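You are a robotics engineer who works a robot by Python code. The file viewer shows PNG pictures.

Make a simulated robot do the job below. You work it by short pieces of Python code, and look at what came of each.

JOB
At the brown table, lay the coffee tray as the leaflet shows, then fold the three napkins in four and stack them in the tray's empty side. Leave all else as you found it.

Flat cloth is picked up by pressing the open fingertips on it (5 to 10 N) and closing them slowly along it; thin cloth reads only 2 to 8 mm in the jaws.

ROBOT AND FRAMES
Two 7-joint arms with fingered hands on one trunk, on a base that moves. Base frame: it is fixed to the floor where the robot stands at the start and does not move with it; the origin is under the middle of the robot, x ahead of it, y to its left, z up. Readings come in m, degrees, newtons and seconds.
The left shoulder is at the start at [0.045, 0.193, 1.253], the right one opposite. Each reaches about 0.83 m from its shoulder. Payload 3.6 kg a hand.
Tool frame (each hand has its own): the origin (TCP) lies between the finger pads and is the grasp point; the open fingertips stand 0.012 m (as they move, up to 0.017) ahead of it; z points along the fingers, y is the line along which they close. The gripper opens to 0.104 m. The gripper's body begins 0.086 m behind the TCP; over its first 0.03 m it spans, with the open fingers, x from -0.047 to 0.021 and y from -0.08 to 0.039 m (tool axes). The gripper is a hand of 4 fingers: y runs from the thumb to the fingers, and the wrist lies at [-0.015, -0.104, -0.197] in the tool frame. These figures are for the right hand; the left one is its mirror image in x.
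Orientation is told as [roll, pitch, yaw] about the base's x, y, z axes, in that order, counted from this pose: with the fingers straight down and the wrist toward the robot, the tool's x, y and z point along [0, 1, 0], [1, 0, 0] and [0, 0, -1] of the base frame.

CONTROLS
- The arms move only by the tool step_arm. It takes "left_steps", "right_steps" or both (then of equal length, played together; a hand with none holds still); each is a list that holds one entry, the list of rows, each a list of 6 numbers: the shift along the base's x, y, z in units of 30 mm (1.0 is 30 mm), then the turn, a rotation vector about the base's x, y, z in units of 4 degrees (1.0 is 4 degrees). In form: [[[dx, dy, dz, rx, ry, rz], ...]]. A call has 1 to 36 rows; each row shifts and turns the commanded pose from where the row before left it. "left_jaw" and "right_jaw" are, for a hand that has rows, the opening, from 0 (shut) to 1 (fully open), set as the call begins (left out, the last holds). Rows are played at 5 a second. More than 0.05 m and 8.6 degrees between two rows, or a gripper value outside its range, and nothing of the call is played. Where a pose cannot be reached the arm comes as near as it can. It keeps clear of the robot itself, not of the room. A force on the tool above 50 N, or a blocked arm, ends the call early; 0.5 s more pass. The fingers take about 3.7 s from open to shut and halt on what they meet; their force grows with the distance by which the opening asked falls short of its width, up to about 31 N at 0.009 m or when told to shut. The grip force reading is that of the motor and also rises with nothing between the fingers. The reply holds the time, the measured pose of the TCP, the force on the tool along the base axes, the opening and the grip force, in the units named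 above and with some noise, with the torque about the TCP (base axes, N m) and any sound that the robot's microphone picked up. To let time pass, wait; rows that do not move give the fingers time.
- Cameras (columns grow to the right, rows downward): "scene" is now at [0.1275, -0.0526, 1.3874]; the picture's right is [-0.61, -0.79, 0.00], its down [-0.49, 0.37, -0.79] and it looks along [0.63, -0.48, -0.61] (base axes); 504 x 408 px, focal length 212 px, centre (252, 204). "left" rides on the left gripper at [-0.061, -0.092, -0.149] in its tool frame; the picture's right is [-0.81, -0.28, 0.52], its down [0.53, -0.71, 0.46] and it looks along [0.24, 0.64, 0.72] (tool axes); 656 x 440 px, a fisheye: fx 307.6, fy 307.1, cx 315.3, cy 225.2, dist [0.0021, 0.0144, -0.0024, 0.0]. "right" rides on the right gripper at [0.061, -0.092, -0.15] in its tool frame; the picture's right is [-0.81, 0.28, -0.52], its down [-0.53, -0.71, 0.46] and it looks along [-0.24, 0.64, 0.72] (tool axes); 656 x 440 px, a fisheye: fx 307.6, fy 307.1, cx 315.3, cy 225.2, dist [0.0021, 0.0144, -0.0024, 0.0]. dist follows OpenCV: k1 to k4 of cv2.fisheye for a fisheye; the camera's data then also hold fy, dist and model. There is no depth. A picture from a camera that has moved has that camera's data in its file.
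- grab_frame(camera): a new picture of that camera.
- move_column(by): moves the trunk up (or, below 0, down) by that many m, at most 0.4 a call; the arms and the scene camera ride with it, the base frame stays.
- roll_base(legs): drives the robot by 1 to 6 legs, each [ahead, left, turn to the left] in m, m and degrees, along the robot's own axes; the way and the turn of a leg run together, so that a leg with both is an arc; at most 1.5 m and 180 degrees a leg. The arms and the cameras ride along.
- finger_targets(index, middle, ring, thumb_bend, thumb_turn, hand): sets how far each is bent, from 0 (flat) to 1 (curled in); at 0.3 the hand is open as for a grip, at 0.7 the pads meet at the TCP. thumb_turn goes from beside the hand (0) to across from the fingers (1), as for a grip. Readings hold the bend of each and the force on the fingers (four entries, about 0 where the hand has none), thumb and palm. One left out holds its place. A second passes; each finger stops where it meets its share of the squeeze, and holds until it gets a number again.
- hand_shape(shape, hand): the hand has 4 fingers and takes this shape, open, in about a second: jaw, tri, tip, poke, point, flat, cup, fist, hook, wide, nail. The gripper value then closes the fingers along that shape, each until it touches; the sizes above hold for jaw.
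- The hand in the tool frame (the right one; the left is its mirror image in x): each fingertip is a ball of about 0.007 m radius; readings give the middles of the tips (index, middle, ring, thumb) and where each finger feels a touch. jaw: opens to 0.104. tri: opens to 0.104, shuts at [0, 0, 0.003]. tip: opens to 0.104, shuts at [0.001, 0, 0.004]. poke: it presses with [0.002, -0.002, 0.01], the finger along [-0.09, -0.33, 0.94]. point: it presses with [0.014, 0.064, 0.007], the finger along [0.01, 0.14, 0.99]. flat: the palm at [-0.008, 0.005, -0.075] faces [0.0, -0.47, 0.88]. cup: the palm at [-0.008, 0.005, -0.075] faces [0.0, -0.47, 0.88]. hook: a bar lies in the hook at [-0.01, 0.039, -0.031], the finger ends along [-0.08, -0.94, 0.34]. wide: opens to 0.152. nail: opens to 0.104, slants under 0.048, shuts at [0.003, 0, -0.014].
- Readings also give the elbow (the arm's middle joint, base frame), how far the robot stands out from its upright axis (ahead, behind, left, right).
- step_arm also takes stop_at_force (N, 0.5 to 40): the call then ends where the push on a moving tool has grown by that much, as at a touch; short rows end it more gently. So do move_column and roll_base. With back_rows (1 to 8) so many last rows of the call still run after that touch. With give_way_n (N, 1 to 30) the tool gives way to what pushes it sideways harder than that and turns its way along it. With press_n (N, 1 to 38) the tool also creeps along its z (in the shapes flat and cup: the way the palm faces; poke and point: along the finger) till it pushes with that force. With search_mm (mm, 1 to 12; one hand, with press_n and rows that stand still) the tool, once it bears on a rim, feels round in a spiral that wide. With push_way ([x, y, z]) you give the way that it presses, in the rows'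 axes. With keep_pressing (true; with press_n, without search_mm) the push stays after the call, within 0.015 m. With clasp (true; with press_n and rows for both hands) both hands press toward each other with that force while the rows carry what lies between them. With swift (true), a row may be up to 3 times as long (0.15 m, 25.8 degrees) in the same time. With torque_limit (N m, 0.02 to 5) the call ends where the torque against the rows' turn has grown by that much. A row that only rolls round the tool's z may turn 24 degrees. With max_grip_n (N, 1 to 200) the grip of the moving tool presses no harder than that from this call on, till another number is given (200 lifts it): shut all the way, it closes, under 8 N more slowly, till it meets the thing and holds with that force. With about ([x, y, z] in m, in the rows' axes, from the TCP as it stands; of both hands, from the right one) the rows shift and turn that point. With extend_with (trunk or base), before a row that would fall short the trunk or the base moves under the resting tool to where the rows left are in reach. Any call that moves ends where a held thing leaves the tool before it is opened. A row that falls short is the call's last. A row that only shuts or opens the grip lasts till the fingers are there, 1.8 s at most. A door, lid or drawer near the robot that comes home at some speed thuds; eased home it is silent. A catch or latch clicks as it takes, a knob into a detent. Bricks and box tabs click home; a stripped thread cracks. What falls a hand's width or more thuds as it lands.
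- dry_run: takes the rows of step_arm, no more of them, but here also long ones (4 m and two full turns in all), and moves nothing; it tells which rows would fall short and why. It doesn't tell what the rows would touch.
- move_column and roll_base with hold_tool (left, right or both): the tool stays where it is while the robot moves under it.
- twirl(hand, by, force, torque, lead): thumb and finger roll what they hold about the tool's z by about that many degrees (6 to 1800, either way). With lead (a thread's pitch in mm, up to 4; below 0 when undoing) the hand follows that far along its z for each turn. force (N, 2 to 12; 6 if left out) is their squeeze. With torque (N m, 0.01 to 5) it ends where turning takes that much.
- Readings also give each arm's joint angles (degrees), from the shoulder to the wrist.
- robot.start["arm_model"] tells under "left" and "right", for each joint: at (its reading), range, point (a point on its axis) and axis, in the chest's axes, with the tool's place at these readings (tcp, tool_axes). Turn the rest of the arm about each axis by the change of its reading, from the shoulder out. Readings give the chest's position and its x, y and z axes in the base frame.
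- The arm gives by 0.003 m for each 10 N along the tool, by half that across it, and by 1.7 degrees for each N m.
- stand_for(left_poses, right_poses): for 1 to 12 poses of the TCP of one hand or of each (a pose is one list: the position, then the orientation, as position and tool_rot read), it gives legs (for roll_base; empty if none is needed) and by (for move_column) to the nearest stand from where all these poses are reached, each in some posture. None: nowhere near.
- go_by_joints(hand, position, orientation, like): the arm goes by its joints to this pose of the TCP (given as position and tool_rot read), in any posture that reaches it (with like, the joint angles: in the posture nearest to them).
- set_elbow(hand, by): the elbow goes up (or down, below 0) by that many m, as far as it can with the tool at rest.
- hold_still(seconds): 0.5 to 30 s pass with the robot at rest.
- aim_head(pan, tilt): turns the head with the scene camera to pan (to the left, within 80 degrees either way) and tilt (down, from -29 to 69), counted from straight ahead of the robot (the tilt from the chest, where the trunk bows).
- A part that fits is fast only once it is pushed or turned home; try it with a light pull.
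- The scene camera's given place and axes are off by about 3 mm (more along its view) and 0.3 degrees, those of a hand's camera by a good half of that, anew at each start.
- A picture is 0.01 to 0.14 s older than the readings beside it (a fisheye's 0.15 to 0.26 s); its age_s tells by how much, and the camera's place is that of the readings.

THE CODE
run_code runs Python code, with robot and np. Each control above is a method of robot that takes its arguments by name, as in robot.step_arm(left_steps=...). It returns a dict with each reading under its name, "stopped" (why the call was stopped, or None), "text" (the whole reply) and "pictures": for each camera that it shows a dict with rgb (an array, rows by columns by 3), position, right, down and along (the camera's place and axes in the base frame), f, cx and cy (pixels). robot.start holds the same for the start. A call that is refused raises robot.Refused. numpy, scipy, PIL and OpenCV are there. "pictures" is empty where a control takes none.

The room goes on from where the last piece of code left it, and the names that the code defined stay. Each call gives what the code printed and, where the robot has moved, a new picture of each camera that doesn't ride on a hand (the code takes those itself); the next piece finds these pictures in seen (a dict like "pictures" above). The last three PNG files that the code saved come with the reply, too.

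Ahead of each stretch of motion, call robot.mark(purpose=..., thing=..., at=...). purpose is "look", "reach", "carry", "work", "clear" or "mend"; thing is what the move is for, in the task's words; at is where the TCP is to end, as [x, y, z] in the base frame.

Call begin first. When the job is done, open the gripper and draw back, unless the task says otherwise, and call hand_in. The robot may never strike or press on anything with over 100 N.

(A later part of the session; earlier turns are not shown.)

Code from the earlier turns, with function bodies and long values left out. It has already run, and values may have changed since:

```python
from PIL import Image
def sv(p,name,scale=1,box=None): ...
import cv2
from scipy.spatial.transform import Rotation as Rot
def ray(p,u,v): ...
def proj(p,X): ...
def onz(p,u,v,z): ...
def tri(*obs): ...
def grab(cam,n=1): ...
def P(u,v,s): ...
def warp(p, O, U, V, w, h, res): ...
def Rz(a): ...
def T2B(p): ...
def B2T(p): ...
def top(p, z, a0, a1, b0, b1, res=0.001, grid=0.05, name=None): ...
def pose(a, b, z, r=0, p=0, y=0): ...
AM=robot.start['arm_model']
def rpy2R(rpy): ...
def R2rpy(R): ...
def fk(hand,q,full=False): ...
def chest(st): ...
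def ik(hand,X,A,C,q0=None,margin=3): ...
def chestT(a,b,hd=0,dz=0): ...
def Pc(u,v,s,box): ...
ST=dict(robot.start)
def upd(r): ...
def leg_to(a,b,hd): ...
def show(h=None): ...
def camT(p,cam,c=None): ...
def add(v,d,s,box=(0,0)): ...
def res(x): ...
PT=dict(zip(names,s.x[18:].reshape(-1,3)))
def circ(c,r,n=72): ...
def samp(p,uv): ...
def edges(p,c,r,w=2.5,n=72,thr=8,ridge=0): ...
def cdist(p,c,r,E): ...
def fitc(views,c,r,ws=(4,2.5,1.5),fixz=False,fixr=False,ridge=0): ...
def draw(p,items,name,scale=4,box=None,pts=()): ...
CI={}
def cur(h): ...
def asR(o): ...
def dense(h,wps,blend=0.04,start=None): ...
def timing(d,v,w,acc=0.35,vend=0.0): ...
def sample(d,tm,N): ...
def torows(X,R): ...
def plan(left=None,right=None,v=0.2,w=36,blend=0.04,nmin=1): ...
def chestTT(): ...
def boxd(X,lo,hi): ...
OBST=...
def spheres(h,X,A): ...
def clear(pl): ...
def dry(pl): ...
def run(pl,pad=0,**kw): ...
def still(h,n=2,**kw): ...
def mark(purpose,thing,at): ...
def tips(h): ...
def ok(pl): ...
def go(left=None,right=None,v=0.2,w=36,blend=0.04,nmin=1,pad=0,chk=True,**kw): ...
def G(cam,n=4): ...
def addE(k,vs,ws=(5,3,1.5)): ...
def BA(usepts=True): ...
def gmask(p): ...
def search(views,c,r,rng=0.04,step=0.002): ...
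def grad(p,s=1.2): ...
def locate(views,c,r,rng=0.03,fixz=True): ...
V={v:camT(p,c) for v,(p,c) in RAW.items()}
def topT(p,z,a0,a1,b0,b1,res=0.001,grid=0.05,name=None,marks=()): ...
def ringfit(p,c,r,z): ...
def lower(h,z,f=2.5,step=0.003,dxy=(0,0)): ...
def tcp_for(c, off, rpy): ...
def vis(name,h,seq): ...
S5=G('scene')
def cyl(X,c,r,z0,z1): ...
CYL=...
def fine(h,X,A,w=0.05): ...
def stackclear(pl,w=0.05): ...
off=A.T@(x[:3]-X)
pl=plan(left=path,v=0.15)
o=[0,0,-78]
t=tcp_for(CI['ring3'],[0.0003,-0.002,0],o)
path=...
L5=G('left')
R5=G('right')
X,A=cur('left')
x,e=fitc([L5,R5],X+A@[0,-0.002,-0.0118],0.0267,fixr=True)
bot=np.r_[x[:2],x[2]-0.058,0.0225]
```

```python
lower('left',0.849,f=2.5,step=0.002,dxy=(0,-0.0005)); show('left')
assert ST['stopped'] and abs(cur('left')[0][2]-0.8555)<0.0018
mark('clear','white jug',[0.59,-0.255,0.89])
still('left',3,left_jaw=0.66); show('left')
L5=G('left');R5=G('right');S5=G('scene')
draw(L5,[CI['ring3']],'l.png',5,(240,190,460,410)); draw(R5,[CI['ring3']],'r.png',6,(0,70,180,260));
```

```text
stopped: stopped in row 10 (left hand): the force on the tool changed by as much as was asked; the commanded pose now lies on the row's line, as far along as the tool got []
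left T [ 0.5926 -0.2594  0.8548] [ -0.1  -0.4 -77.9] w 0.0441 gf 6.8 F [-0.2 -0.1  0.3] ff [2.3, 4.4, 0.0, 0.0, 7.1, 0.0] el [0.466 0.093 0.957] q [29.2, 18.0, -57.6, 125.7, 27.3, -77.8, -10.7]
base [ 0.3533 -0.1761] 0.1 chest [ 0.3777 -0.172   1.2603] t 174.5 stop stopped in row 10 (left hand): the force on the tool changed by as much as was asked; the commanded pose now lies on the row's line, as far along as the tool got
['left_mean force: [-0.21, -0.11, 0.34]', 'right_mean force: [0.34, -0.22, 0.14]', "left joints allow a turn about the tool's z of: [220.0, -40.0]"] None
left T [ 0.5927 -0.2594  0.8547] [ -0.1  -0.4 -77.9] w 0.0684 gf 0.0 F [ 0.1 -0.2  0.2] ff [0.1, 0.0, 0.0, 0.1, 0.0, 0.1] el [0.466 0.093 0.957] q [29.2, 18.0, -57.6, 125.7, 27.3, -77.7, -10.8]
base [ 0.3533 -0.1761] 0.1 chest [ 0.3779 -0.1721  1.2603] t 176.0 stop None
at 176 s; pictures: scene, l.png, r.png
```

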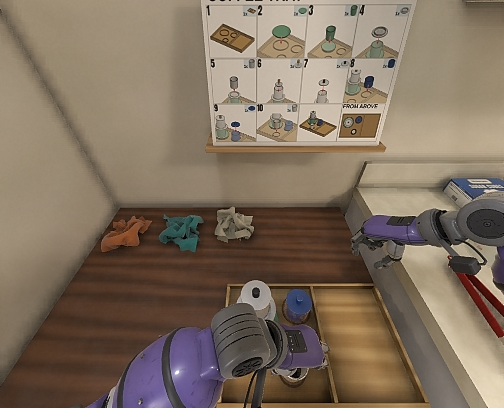

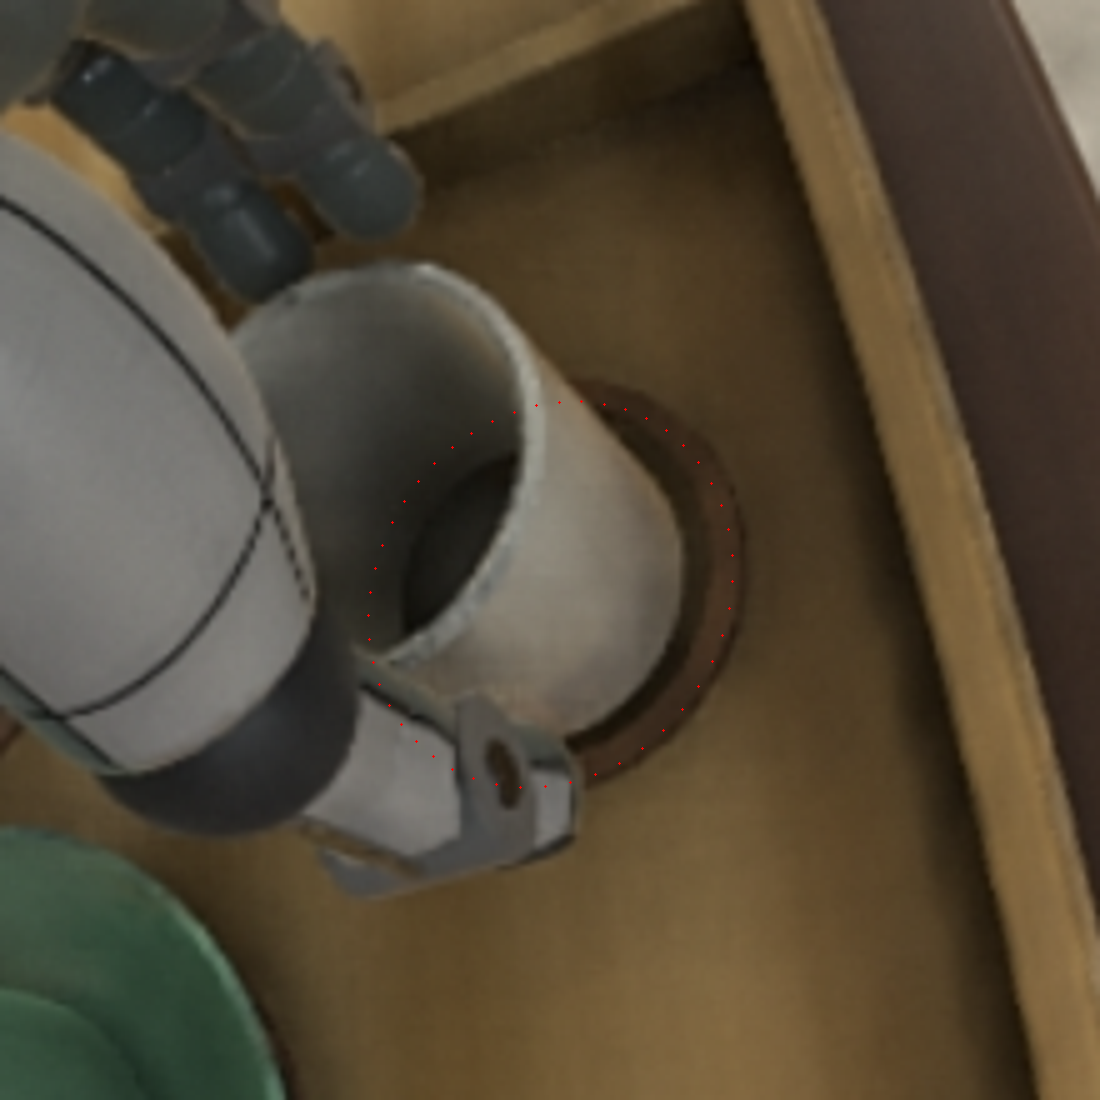

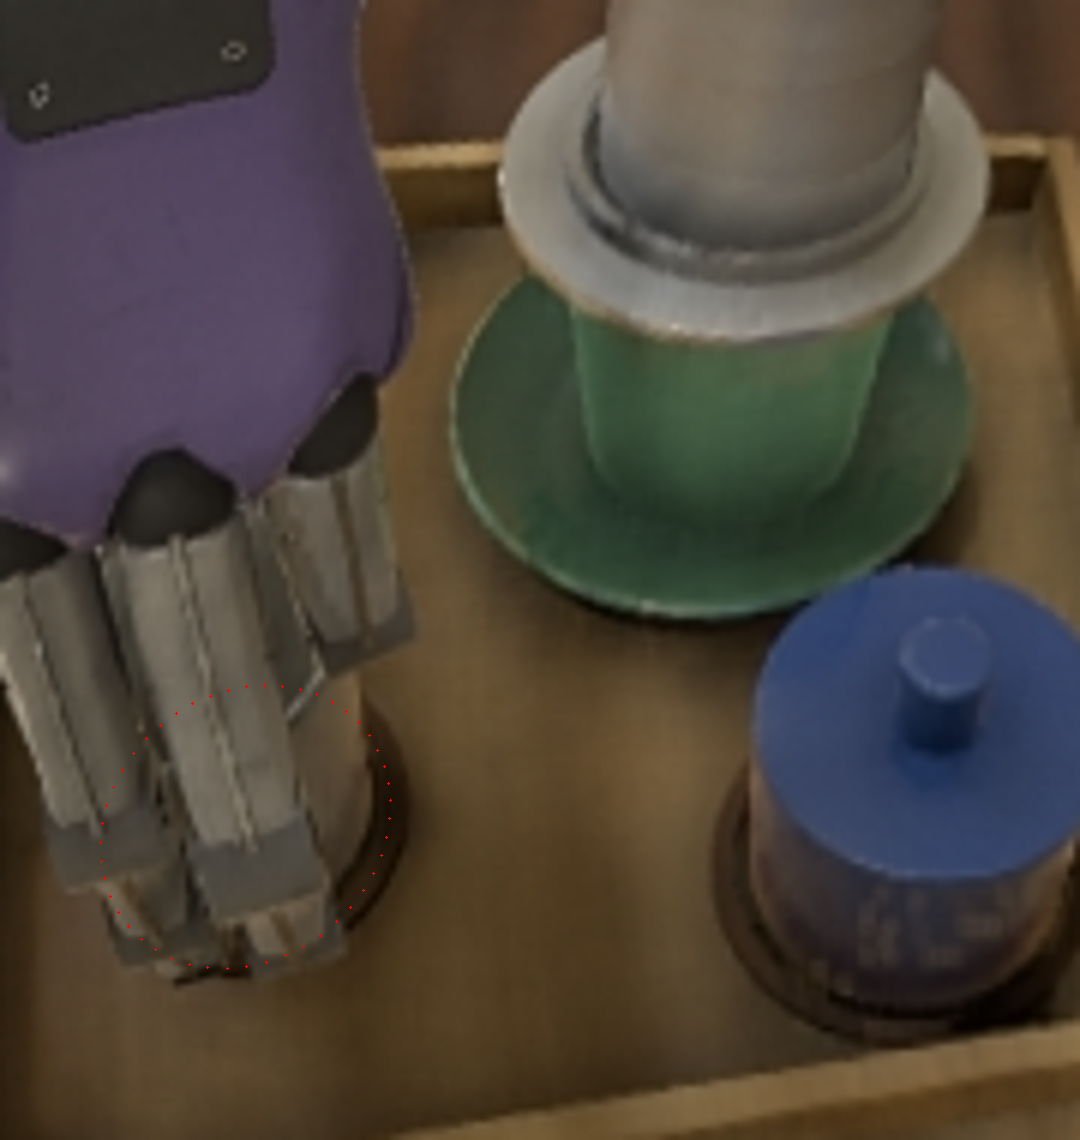

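```python
def jac(hand,q):
    m=AM[hand]; R=np.eye(3); t=np.zeros(3); pts=[]; axs=[]
    for i in range(7):
        ax=np.array(m['axis'][i]); ax=ax/np.linalg.norm(ax); p=np.array(m['point'][i])
        pts.append(R@p+t); axs.append(R@ax)
        Ri=Rot.from_rotvec(ax*np.radians(q[i]-m['at'][i])).as_matrix()
        t=t+R@(p-Ri@p); R=R@Ri
    X=R@np.array(m['tcp'])+t; A=R@np.array(m['tool_axes']).T
    return X,A,np.array([np.r_[np.cross(a,X-p),a] for a,p in zip(axs,pts)]).T,np.array(pts)
def simarm(hand,q,Xs,Rs,C,k=0.0,qr=None,W=None):
    q=np.array(q,float); out=[]; W=np.ones(7) if W is None else W
    rg=np.array(AM[hand]['range']); qr=rg.mean(1) if qr is None else qr
    for X,R in zip(Xs,Rs):
        Xc=C[1].T@(X-C[0]); Ac=C[1].T@R.as_matrix()
        for it in range(4):
            x,a,J,pts=jac(hand,q); e=np.r_[Xc-x,Rot.from_matrix(Ac@a.T).as_rotvec()]
            Jp=(J*W).T@np.linalg.inv((J*W)@J.T+1e-6*np.eye(6)); dq=Jp@e
            if it==0 and k: dq=dq+(np.eye(7)-Jp@J)@(k*np.radians(qr-q))
            q=q+np.degrees(np.clip(dq,-0.3,0.3))
        out.append((q.copy(),jac(hand,q)[3]@C[1].T+C[0]))
    return out
cases=[('right',[-4.9,42.1,40.9,144.1,55.0,-91.6,15.0],([0.6642,-0.5221,1.0116],[0,0,0]),[([0.78,-0.47,0.985],[0,0,0]),([0.93,-0.36,0.90],None),([0.9967,-0.3167,0.855],[0,0,0])],[60.3,13.0,-30.0,65.4,15.5,-63.1,22.6]),
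('left',[54.0,12.9,-45.4,112.7,9.0,-100.1,45.2],([0.8319,-0.1636,0.957],[0,0,-3.8]),[([0.80,0.02,0.96],[0,0,-30])],[39.3,48.2,-21.4,122.4,50.6,-76.8,10.8]),
('left',[39.3,48.2,-21.4,122.4,50.6,-76.8,10.8],([0.80,0.02,0.96],[0,0,-30]),[([0.85,-0.07,0.93],[0,0,-25]),([0.8654,-0.0974,0.848],[0,0,-25])],[45.7,24.2,-39.0,98.2,25.9,-67.8,16.0]),
('left',[33.5,25.5,-49.5,130.4,16.6,-81.7,21.1],([0.692,-0.18,0.886],[0,0,-40]),[([0.692,-0.179,0.935],None,0.025),([0.78,0.04,0.96],[0,0,-50])],[37.2,55.3,-18.8,118.4,71.0,-71.0,-14.8]),
('right',[27.6,23.6,-47.5,130.3,7.1,-82.8,26.5],([0.6918,-0.1781,0.8715],[0,0,30]),[([0.692,-0.178,0.93],None,0.025),([0.76,-0.40,0.95],[0,0,30])],[23.8,52.3,-8.6,128.1,53.2,-73.5,6.5]),
('right',[23.8,52.3,-8.6,128.1,53.2,-73.5,6.5],([0.76,-0.40,0.95],[0,0,30]),[([0.92,-0.30,0.905],[0,-10,0]),([1.0,-0.235,0.88],[0,-14,-12]),([1.058,-0.2175,0.876],[0,-14,-12])],[70.7,-2.3,-43.0,44.3,-9.5,-53.4,56.7]),
('right',[38.2,16.8,-45.3,139.9,10.7,-105.9,31.0],([0.6943,-0.1782,0.9656],[0,0,25]),[([0.696,-0.18,0.992],None,0.012),([0.77,-0.30,0.985],[0,0,15]),([0.8424,-0.4506,0.885],[0,0,0])],[29.1,34.9,-8.8,109.3,27.1,-75.4,18.0]),
('left',[39.2,42.7,-28.7,98.0,62.2,-61.8,-26.7],([0.8266,0.0224,0.8474],[0,0,-50]),path,[30.1,17.5,-57.0,127.8,28.0,-80.7,-9.7])]
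C=chestTT()
for h,q0,s0_,wp,q1 in cases:
    d=dense(h,wp,start=(np.array(s0_[0]),rpy2R(s0_[1]))); X,R=sample(d,timing(d,0.18,36),24)
    o_=simarm(h,q0,X,R,C); el=fk(h,q1,True)[2][3]@C[1].T+C[0]
    print(h,o_[-1][0].round(),np.array(q1).round(),(o_[-1][1][3]-el).round(3))
```

```text
right [ 60.  13. -31.  66.  16. -63.  24.] [ 60.  13. -30.  65.  16. -63.  23.] [-0.    -0.002  0.   ]
left [ 39.  49. -22. 123.  51. -76.  11.] [ 39.  48. -21. 122.  51. -77.  11.] [-0.001  0.002  0.002]
left [ 46.  24. -39.  98.  26. -67.  16.] [ 46.  24. -39.  98.  26. -68.  16.] [-0.001  0.001 -0.   ]
left [ 37.  55. -18. 118.  70. -72. -15.] [ 37.  55. -19. 118.  71. -71. -15.] [-0.    -0.002 -0.003]
right [ 24.  52.  -9. 128.  54. -73.   6.] [ 24.  52.  -9. 128.  53. -74.   6.] [-0.  0. -0.]
right [ 68.  -6. -32.  44. -17. -52.  51.] [ 71.  -2. -43.  44. -10. -53.  57.] [-0.008  0.015 -0.008]
right [ 29.  35.  -9. 109.  27. -75.  19.] [ 29.  35.  -9. 109.  27. -75.  18.] [-0.  0. -0.]
left [ 30.  17. -57. 128.  28. -81. -10.] [ 30.  18. -57. 128.  28. -81. -10.] [ 0.    -0.002 -0.   ]
at 176 s; pictures: none, as the robot has not moved
```

```python
CYL.append(((0.593,-0.2567),0.028,0.80,0.868))
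OBST['table']=([0.495,-0.522,0.76],[1.12,0.365,0.801])
TRAYW=[([0.53,-0.111,0.8],[0.777,-0.1025,0.83]),([0.769,-0.515,0.8],[0.777,-0.1025,0.83]),([0.53,-0.515,0.8],[0.539,-0.1025,0.83]),([0.53,-0.336,0.8],[0.777,-0.327,0.83]),([0.53,-0.517,0.8],[0.777,-0.508,0.83])]
def body(h,X,A,pts,w):
    S=[(c,r,'hand' if i>9 else 'fing') for i,(c,r) in enumerate(fine(h,X,A,w))]
    for t in np.linspace(0,0.85,6): S.append((pts[3]+(pts[5]-pts[3])*t,0.058,'fore'))
    for t in np.linspace(0,0.8,5): S.append((pts[1]+(pts[3]-pts[1])*t,0.062,'upper'))
    return S
def simplan(pl,C=None,q0=None):
    C=C or chestTT(); N=len(next(iter(pl.values()))[0]); out={}
    for h in ('left','right'):
        q=(q0 or {}).get(h,ST[h+'_joint angles'])
        if h in pl: X,R=pl[h]; o=simarm(h,q,X,R,C); out[h]=[(X[i],R[i].as_matrix(),o[i][0],o[i][1]) for i in range(N)]
        else:
            x,a,pts=fk(h,q,True); out[h]=[(C[0]+C[1]@x,C[1]@a,np.array(q),pts@C[1].T+C[0])]*N
    return out,N
def clear(pl,C=None,q0=None,w=0.04,quiet=False):
    out,N=simplan(pl,C,q0); B={h:[body(h,o[0],o[1],o[3],w) for o in out[h]] for h in out}; worst=9
    for h in pl:
        best={}
        def put(k,d,i,part):
            if d<best.get(k,(9,))[0]: best[k]=(round(float(d),3),i,part)
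        for i,S in enumerate(B[h]):
            for c,r,part in S:
                for k,(lo,hi) in OBST.items():
                    if k=='table' and part=='fing': continue
                    put(k,boxd(c,lo,hi)-r,i,part)
                put('set',min(cyl(c,*cy) for cy in CYL)-r,i,part)
                put('tray',min(boxd(c,*b) for b in TRAYW)-r,i,part)
        Q=np.array([o[2] for o in out[h]]); rg=np.array(AM[h]['range']); mg=np.minimum(Q-rg[:,0],rg[:,1]-Q)
        j=np.unravel_index(mg.argmin(),mg.shape); worst=min(worst,min(v[0] for v in best.values()))
        if not quiet: print(h,N-1,'rows; near:',{k:v for k,v in best.items() if v[0]<0.035},'jmargin %.0f (j%d row %d)'%(mg.min(),j[1]+1,j[0]),'end el',out[h][-1][3][3].round(2),'q',Q[-1].round())
    m=min((np.linalg.norm(a-b)-r-q,i,pa,pb) for i in range(N) for a,r,pa in B['left'][i] for b,q,pb in B['right'][i])
    if not quiet and m[0]<0.05: print('arms apart',round(m[0],3),m[1:])
    return worst,m[0],{h:out[h][-1][2] for h in out}
wl=[([0.5927,-0.2594,0.897],None,0.015),([0.583,-0.2,0.897],[0,0,-78]),([0.583,-0.09,0.897],[0,0,-78]),([0.68,-0.01,0.90],[0,0,-55]),([0.86,0.0,0.93],[0,0,-25])]
pl=plan(left=wl,v=0.16); clear(pl,w=0.068); print(ok(pl))
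```

```text
left 19 rows; near: {'set': (0.001, 0, 'fing'), 'tray': (0.026, 0, 'fing')} jmargin 0 (j4 row 7) end el [0.54 0.2  1.04] q [ 46.  37. -26. 109.  41. -76.  10.]
True
at 176 s; pictures: scene
```

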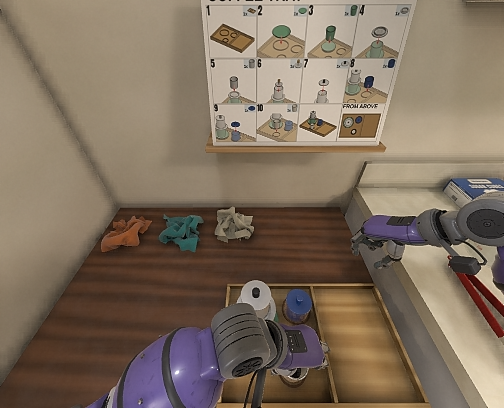

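```python
wl=[([0.5927,-0.2594,0.894],None,0.012),([0.584,-0.2,0.894],[0,0,-78]),([0.584,-0.09,0.894],[0,0,-78]),([0.68,-0.01,0.90],[0,0,-55]),([0.86,0.0,0.93],[0,0,-25])]
mark('clear','white jug',[0.86,0.0,0.93])
go(left=wl,v=0.16)
mark('reach','beige napkin',[0.95,-0.25,0.91])
upd(robot.hand_shape(shape='tri',hand='right'))
go(right=[([0.88,-0.31,0.94],[0,-5,25]),([0.95,-0.25,0.91],[0,-12,15])],pad=2,right_jaw=0.5)
show()
L6=G('left',6);R6=G('right',6);S6=G('scene',6)
draw(L6,[],'l.png',2); draw(R6,[],'r.png',2); draw(S6,[],'a.png',7,(90,190,280,290));
```

```text
left 19 rows; near: {'set': (-0.009, 0, 'fing')} jmargin 1 (j4 row 7) end el [0.54 0.2  1.04] q [ 46.  37. -27. 109.  41. -76.  10.]
["left joints allow a turn about the tool's z of: [180.0, -120.0]"]
right 10 rows; near: {} jmargin 25 (j4 row 0) end el [ 0.57 -0.44  1.01] q [ 50.  16. -31.  92.  15. -63.  18.]
['left_mean force: [0.44, -0.13, 0.06]', 'right_mean force: [0.44, -0.33, 0.19]', "right joints allow a turn about the tool's z of: [130.0, -110.0]"]
left T [0.8603 0.0004 0.9308] [  0.2  -0.1 -25.2] w 0.0687 gf 0.1 F [0.6 0.  0.1] ff [0.1, 0.0, 0.0, 0.0, 0.0, 0.0] el [0.536 0.2   1.038] q [45.9, 37.6, -27.1, 108.8, 41.6, -75.4, 9.9]
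right T [ 0.9498 -0.25    0.9102] [ -0.1 -12.   15. ] w 0.0519 gf 0.1 F [0.3 0.  0.1] ff [0.0, 0.1, 0.0, 0.0, 0.1, 0.1] el [ 0.572 -0.438  1.005] q [49.5, 16.2, -30.8, 92.3, 15.2, -63.4, 18.2]
base [ 0.3533 -0.1761] 0.1 chest [ 0.3775 -0.1721  1.2608] t 183.9 stop None
at 184 s; pictures: scene, l.png, r.png, a.png
```

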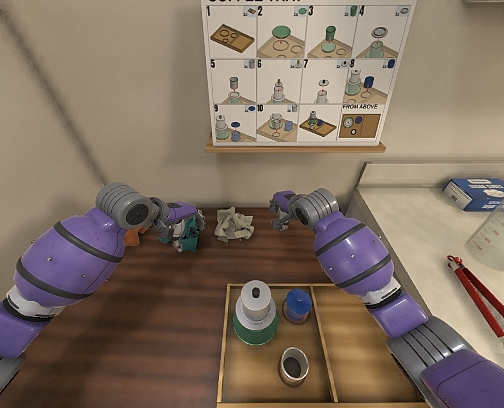

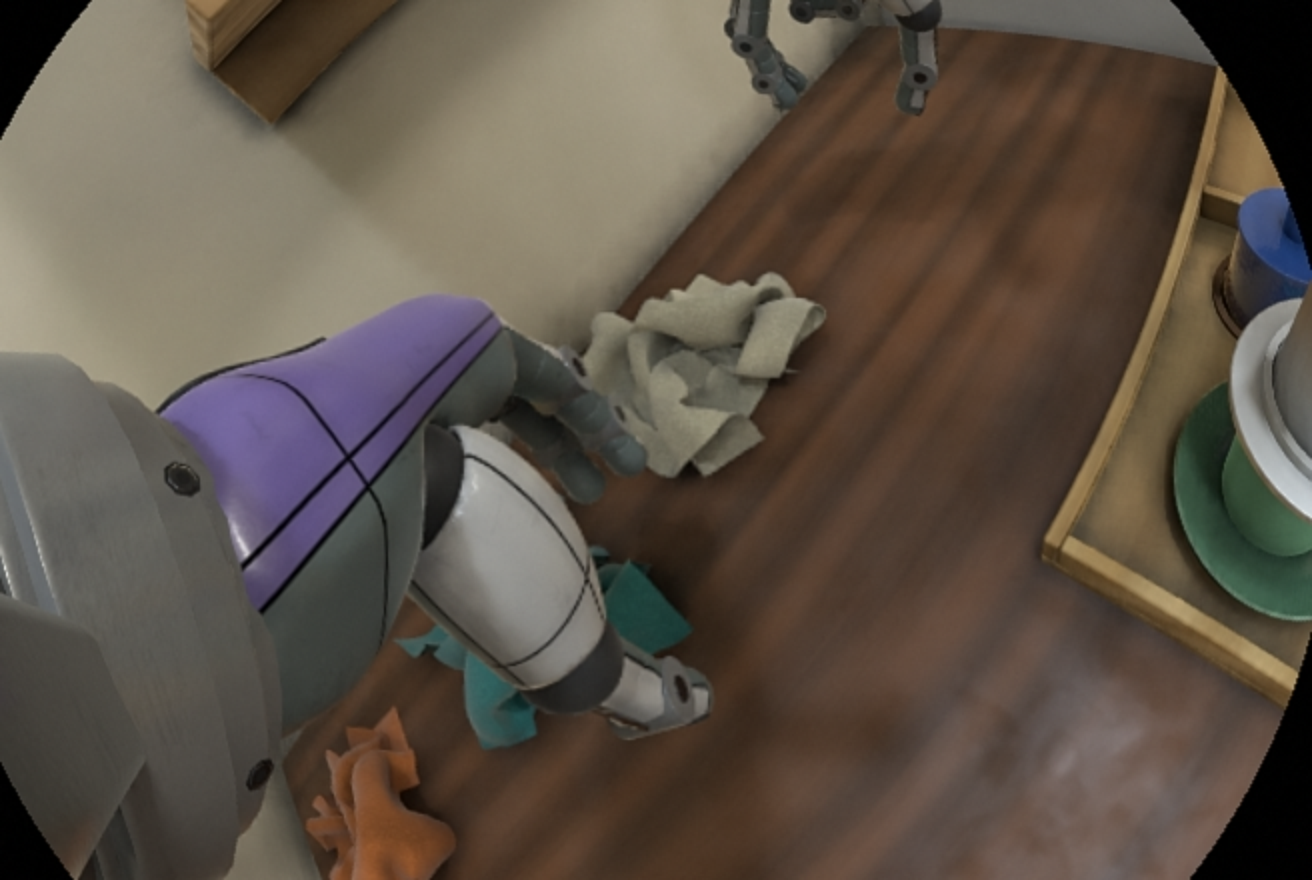

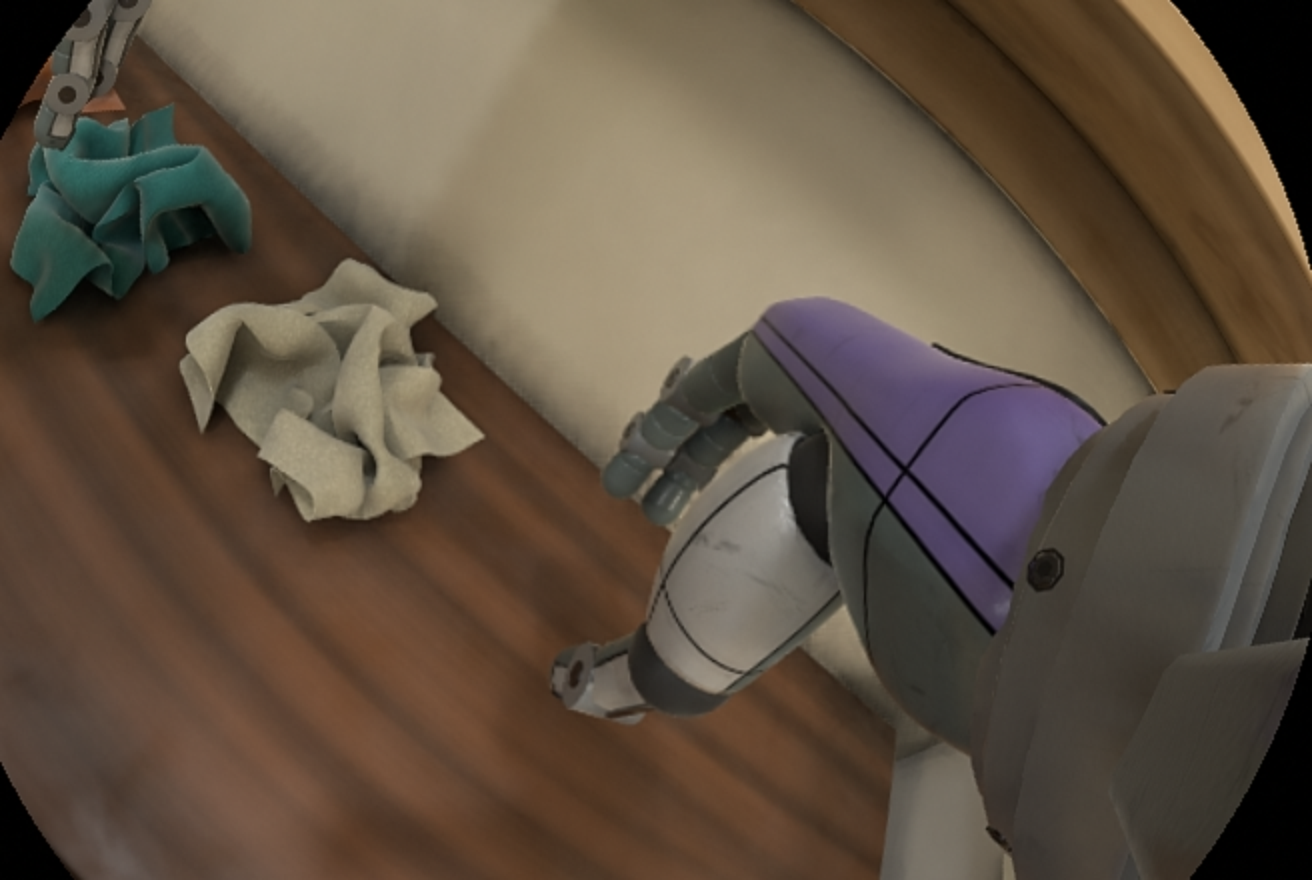

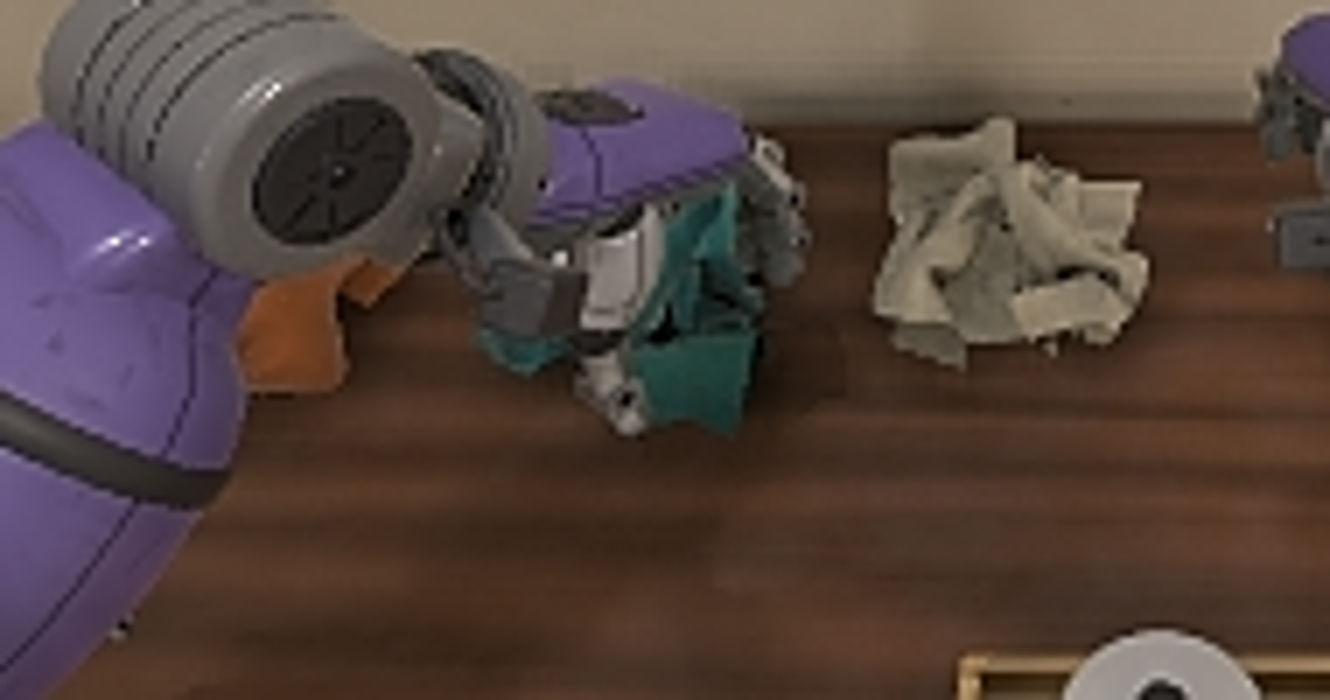

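```python
def virt(p,X,fov=0.24,n=700,up=(0,0,1),name=None,pts=(),gain=1.0):
    # upright virtual pinhole view centred on X; fov = width in m at X
    o=np.array(p['position']); d=np.array(X,float)-o; D=np.linalg.norm(d); z=d/D
    x=np.cross(z,up); x/=np.linalg.norm(x); y=np.cross(z,x)
    im=warp(p,np.array(X)-x*fov/2-y*fov/2,x,y,fov+1e-9,fov+1e-9,fov/n)
    if gain!=1: im=np.clip(255*(im/255.)**(1/gain),0,255).astype(np.uint8)
    q=dict(position=o,right=x,down=y,along=z,f=D/(fov/n),cx=n/2,cy=n/2,rgb=im.copy())
    for P_ in pts:
        u=proj(q,P_); cv2.drawMarker(im,(int(u[0]),int(u[1])),(255,255,0),0,12,1)
    q['show']=im
    if name: Image.fromarray(im).save(name)
    return q
def sheet(qs,name,cols=2):
    ims=[q['show'] if isinstance(q,dict) else q for q in qs]
    while len(ims)%cols: ims.append(np.zeros_like(ims[0]))
    Image.fromarray(np.vstack([np.hstack(ims[i:i+cols]) for i in range(0,len(ims),cols)])).save(name)
c=[1.02,-0.105,0.82]
Q=[virt(p,c,0.22) for p in (R6,L6,V['R4'],V['L4'])]; sheet(Q,'a.png')
Q2=[virt(p,c,0.22) for p in (V['R1'],V['R0'],V['L1'],S6)]; sheet(Q2,'b.png')
```

```text
at 184 s; pictures: a.png, b.png
```

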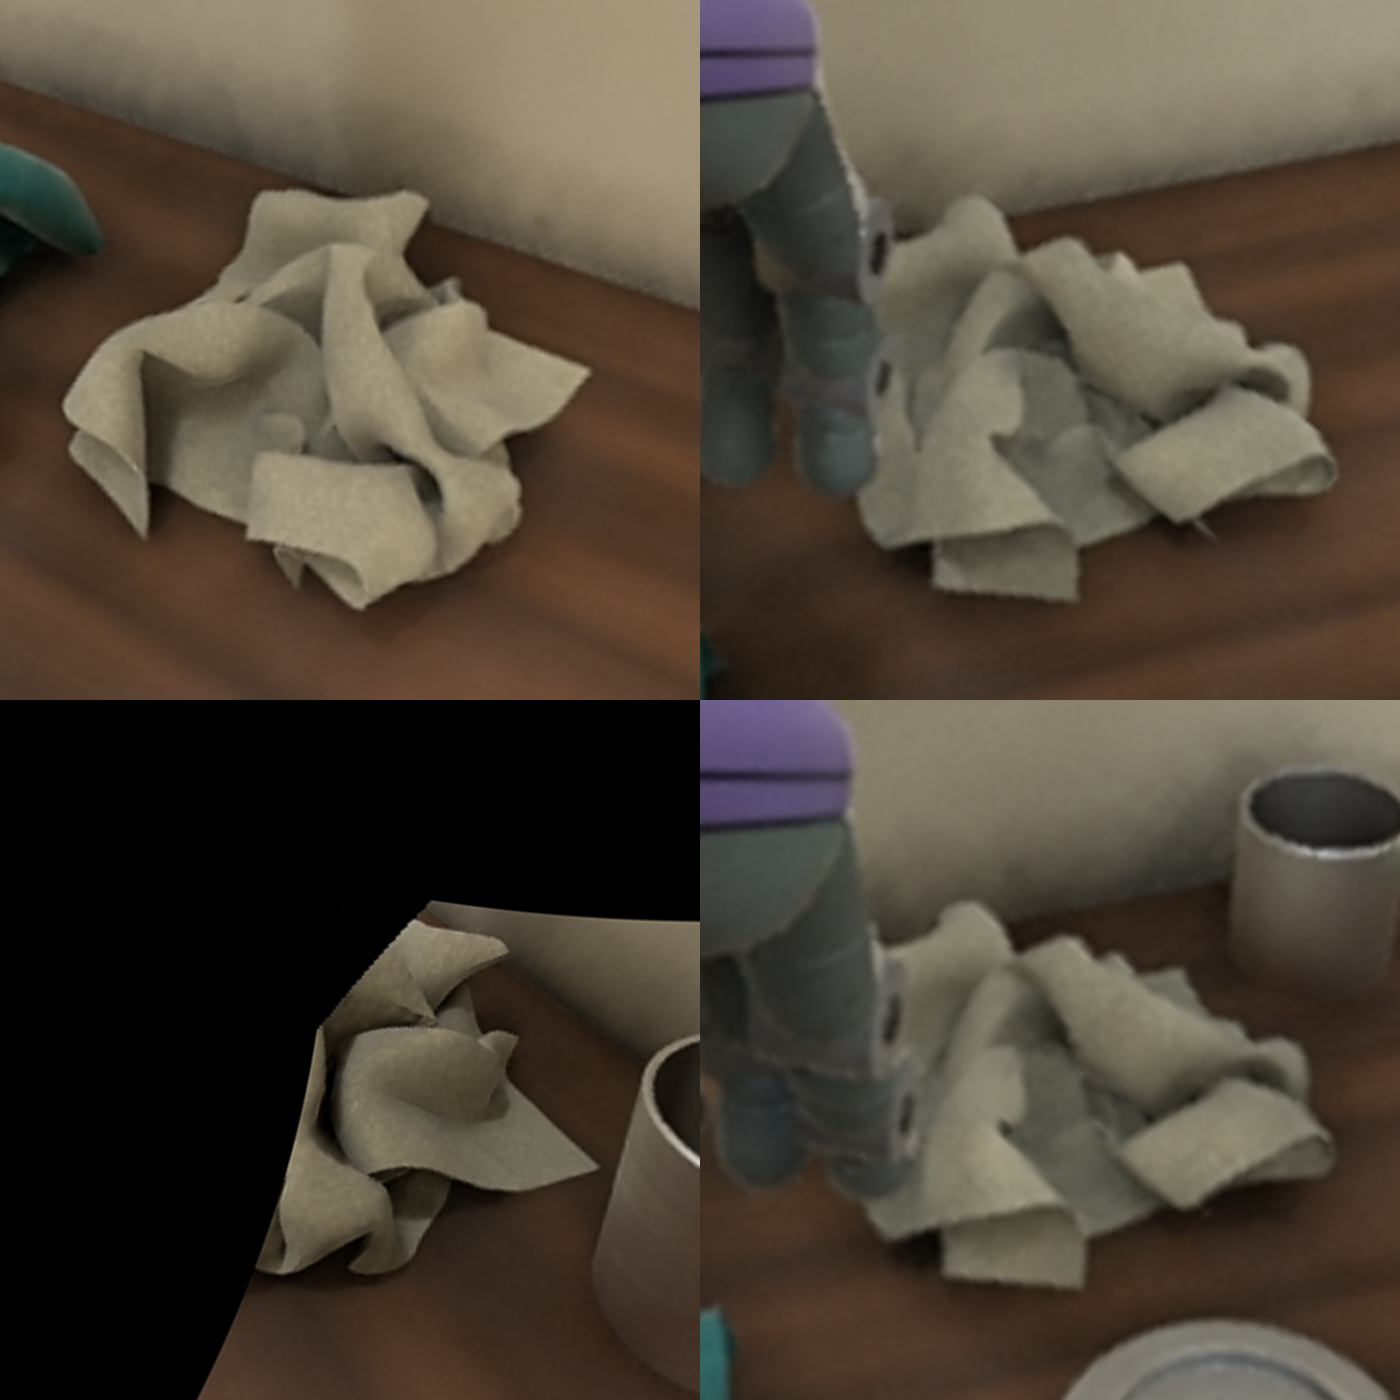

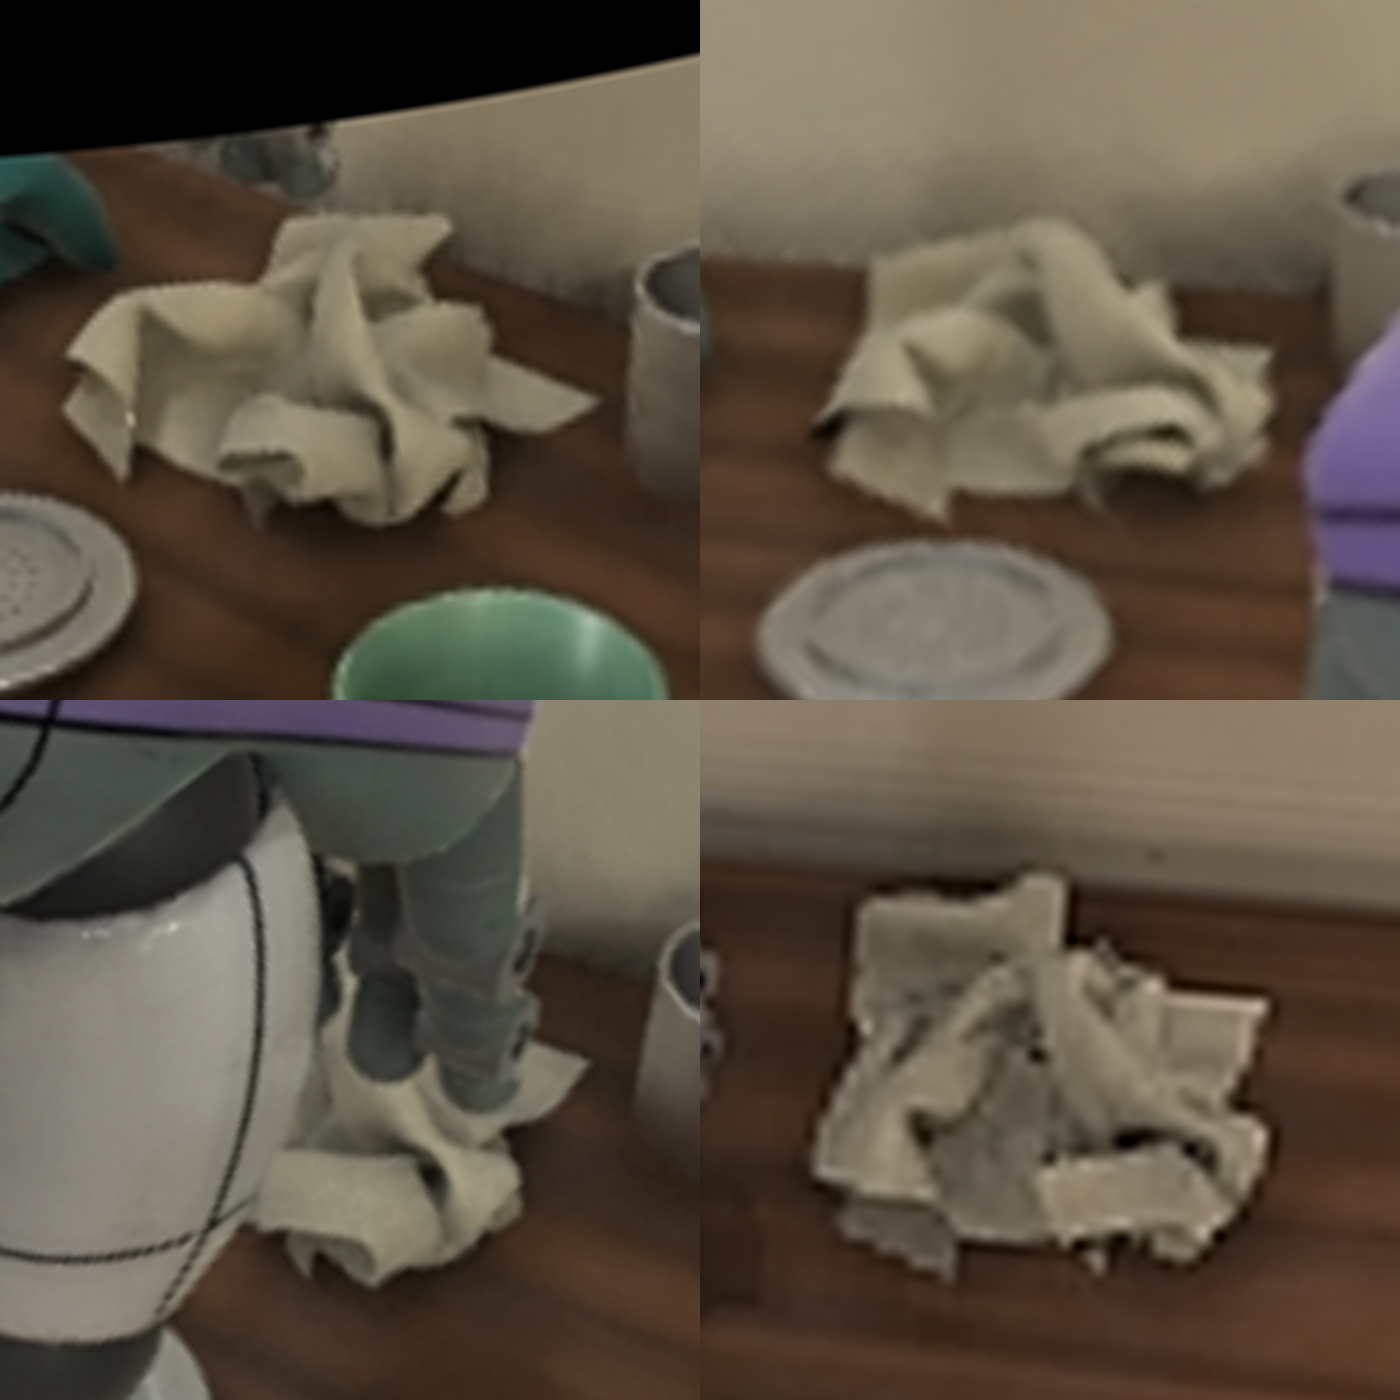

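```python
print('C1',*tri((Q[0],589,372),(Q[2],599,467),(Q2[0],598,402),(Q2[2],588,361)))
print('edge pts',tri((Q[0],545,426),(Q[2],519,491))[0],tri((Q[0],489,331),(Q[2],510,383))[0])
print('near-left tip',*tri((Q[0],146,540),(Q[1],378,600),(Q[3],384,589),(Q2[0],124,484)))
print('near-left 2',*tri((Q[0],69,451),(Q[1],234,585),(Q[3],244,575),(Q2[0],64,412)))
print('near spike',*tri((Q[0],298,590),(Q[1],515,540),(Q2[0],262,527)))
print('roll',*tri((Q[0],248,536),(Q[1],476,523),(Q[3],480,511)))
print('roll2',*tri((Q[0],260,452),(Q[1],414,461),(Q[3],420,453)))
print('ridge',*tri((Q[0],345,246),(Q[1],360,240)))
topT(R6,0.803,0.92,1.13,-0.24,0.0,res=0.0003,grid=0.02,name='a.png');
```

```text
C1 [ 1.0674 -0.1689  0.8028] [0.001, 0.0008, 0.0009, 0.0007]
edge pts [ 1.0426 -0.1645  0.7985] [ 1.0592 -0.1359  0.8128]
near-left tip [ 0.9374 -0.0861  0.8046] [0.0007, 0.0005, 0.0005, 0.0007]
near-left 2 [ 0.9492 -0.0496  0.8105] [0.0001, 0.0008, 0.0002, 0.0009]
near spike [ 0.9466 -0.1311  0.8031] [0.0002, 0.0002, 0.0003]
roll [ 0.9449 -0.117   0.8179] [0.0009, 0.0002, 0.0007]
roll2 [ 0.9664 -0.1068  0.8241] [0.001, 0.0002, 0.0009]
ridge [ 1.0149 -0.1066  0.8657] [0.0008, 0.0008]
at 184 s; pictures: a.png
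```

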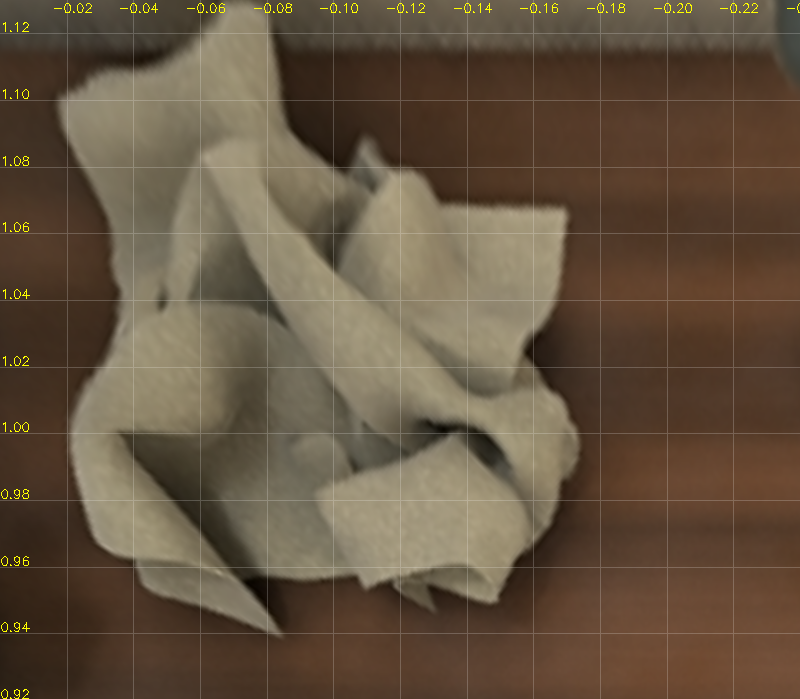

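```python
def shiftC(da,db,dh=0):
    C=chestTT(); x,y,hd=ST['robot x, y, heading']; B=B2T([x,y,0]); R=Rz(np.radians(dh))
    return (B+[da,db,0]+R@(C[0]-B),R@C[1]),(lambda X:B+[da,db,0]+R@(X-B)),R
def plan_from(starts,v=0.2,**wps):
    D={h:dense(h,wp,0.04,start=starts[h]) for h,wp in wps.items()}; T={h:timing(d,v,36) for h,d in D.items()}
    N=max(int(np.ceil(t[2][-1]*5)) for t in T.values()); return {h:sample(D[h],T[h],N) for h in D}
for da,db in [(0.067,0.02),(0.067,0.05)]:
    C2,mv,R_=shiftC(da,db); s={h:(mv(cur(h)[0]),R_@cur(h)[1]) for h in('left','right')}
    pl=plan_from(s,right=[([1.03,-0.20,0.85],[0,-3,-25]),([1.051,-0.156,0.832],[0,0,-30]),([1.051,-0.156,0.812],[0,0,-30])])
    print(da,db); clear(pl,C2,w=0.035)
```

```text
0.067 0.02
right 11 rows; near: {'shelf': (0.01, 7, 'hand'), 'wall': (0.016, 11, 'fing')} jmargin 7 (j2 row 11) end el [ 0.7  -0.25  1.08] q [ 68. -16. -28.  31. -23. -65.  69.]
arms apart 0.014 (11, 'fing', 'hand')
0.067 0.05
right 11 rows; near: {'shelf': (0.011, 7, 'hand'), 'wall': (0.016, 11, 'fing'), 'set': (0.028, 7, 'fore')} jmargin 11 (j2 row 11) end el [ 0.7  -0.24  1.06] q [ 64. -12. -28.  41. -21. -67.  65.]
arms apart 0.04 (11, 'fing', 'hand')
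at 184 s; pictures: none, as the robot has not moved
```

```python
mark('reach','beige napkin corner',[1.051,-0.156,0.812])
upd(robot.roll_base(legs=[leg_to(0.42,-0.135,0)])); show()
go(right=[([1.03,-0.195,0.85],[0,-3,-25]),([1.051,-0.156,0.833],[0,0,-30])],left=[([0.87,0.09,0.95],[0,0,-35])],v=0.12,pad=2,right_jaw=0.34)
show(); print(tips('right'))
L6=G('left');R6=G('right')
c=[1.05,-0.155,0.81]
sheet([virt(p,c,0.16,pts=[np.r_[t[:2],0.803] for t in tips('right')[[0,1,3]]]) for p in (R6,L6)],'a.png')
```

```text
left T [0.9273 0.0383 0.93  ] [  0.1   0.3 -25.4] w 0.0687 gf 0.1 F [ 0.4  0.1 -0.4] ff [0.0, 0.1, 0.1, 0.1, 0.0, 0.0] el [0.604 0.238 1.039] q [46.1, 37.5, -27.2, 108.6, 41.6, -75.8, 9.8]
right T [ 1.0159 -0.2126  0.9096] [ -0.2 -12.   14.8] w 0.0519 gf 0.1 F [0.6 0.  0.2] ff [0.0, 0.0, 0.0, 0.0, 0.0, 0.0] el [ 0.637 -0.399  1.005] q [49.5, 16.2, -30.8, 92.3, 15.2, -63.4, 18.1]
base [ 0.4198 -0.1319] -0.2 chest [ 0.4442 -0.1323  1.2607] t 185.3 stop None
left 10 rows; near: {'lwall': (0.021, 10, 'fore')} jmargin 26 (j4 row 10) end el [0.55 0.3  1.07] q [ 36.  52. -18. 118.  58. -72.  -1.]
right 10 rows; near: {'shelf': (0.012, 7, 'hand'), 'wall': (0.015, 10, 'fing'), 'set': (0.029, 7, 'fore')} jmargin 10 (j2 row 10) end el [ 0.7  -0.25  1.06] q [ 65. -13. -28.  44. -21. -71.  64.]
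['left_mean force: [-0.03, -0.21, -0.09]', 'right_mean force: [0.5, -0.1, -0.12]', "left joints allow a turn about the tool's z of: [190.0, -70.0]", "right joints allow a turn about the tool's z of: [10.0, -90.0]"]
left T [0.8692 0.0896 0.9508] [  0.2  -0.1 -35.1] w 0.0687 gf 0.0 F [ 0.1 -0.1 -0.1] ff [0.1, 0.1, 0.0, 0.0, 0.0, 0.0] el [0.549 0.299 1.071] q [35.7, 51.9, -17.6, 118.0, 58.3, -71.4, -0.5]
right T [ 1.0498 -0.1568  0.8331] [ -0.3   0.  -30.2] w 0.0357 gf 0.0 F [ 0.6 -0.1  0. ] ff [0.1, 0.0, 0.0, 0.0, 0.0, 0.0] el [ 0.712 -0.272  1.074] q [69.7, -6.2, -48.4, 43.7, -3.0, -73.0, 72.7]
base [ 0.42   -0.1317] -0.2 chest [ 0.4435 -0.1329  1.2605] t 187.8 stop None
[[ 1.0746 -0.1622  0.8293]
 [ 1.0667 -0.1764  0.8287]
 [ 1.032  -0.175   0.888 ]
 [ 1.0276 -0.1432  0.83  ]]
at 188 s; pictures: scene, a.png
```

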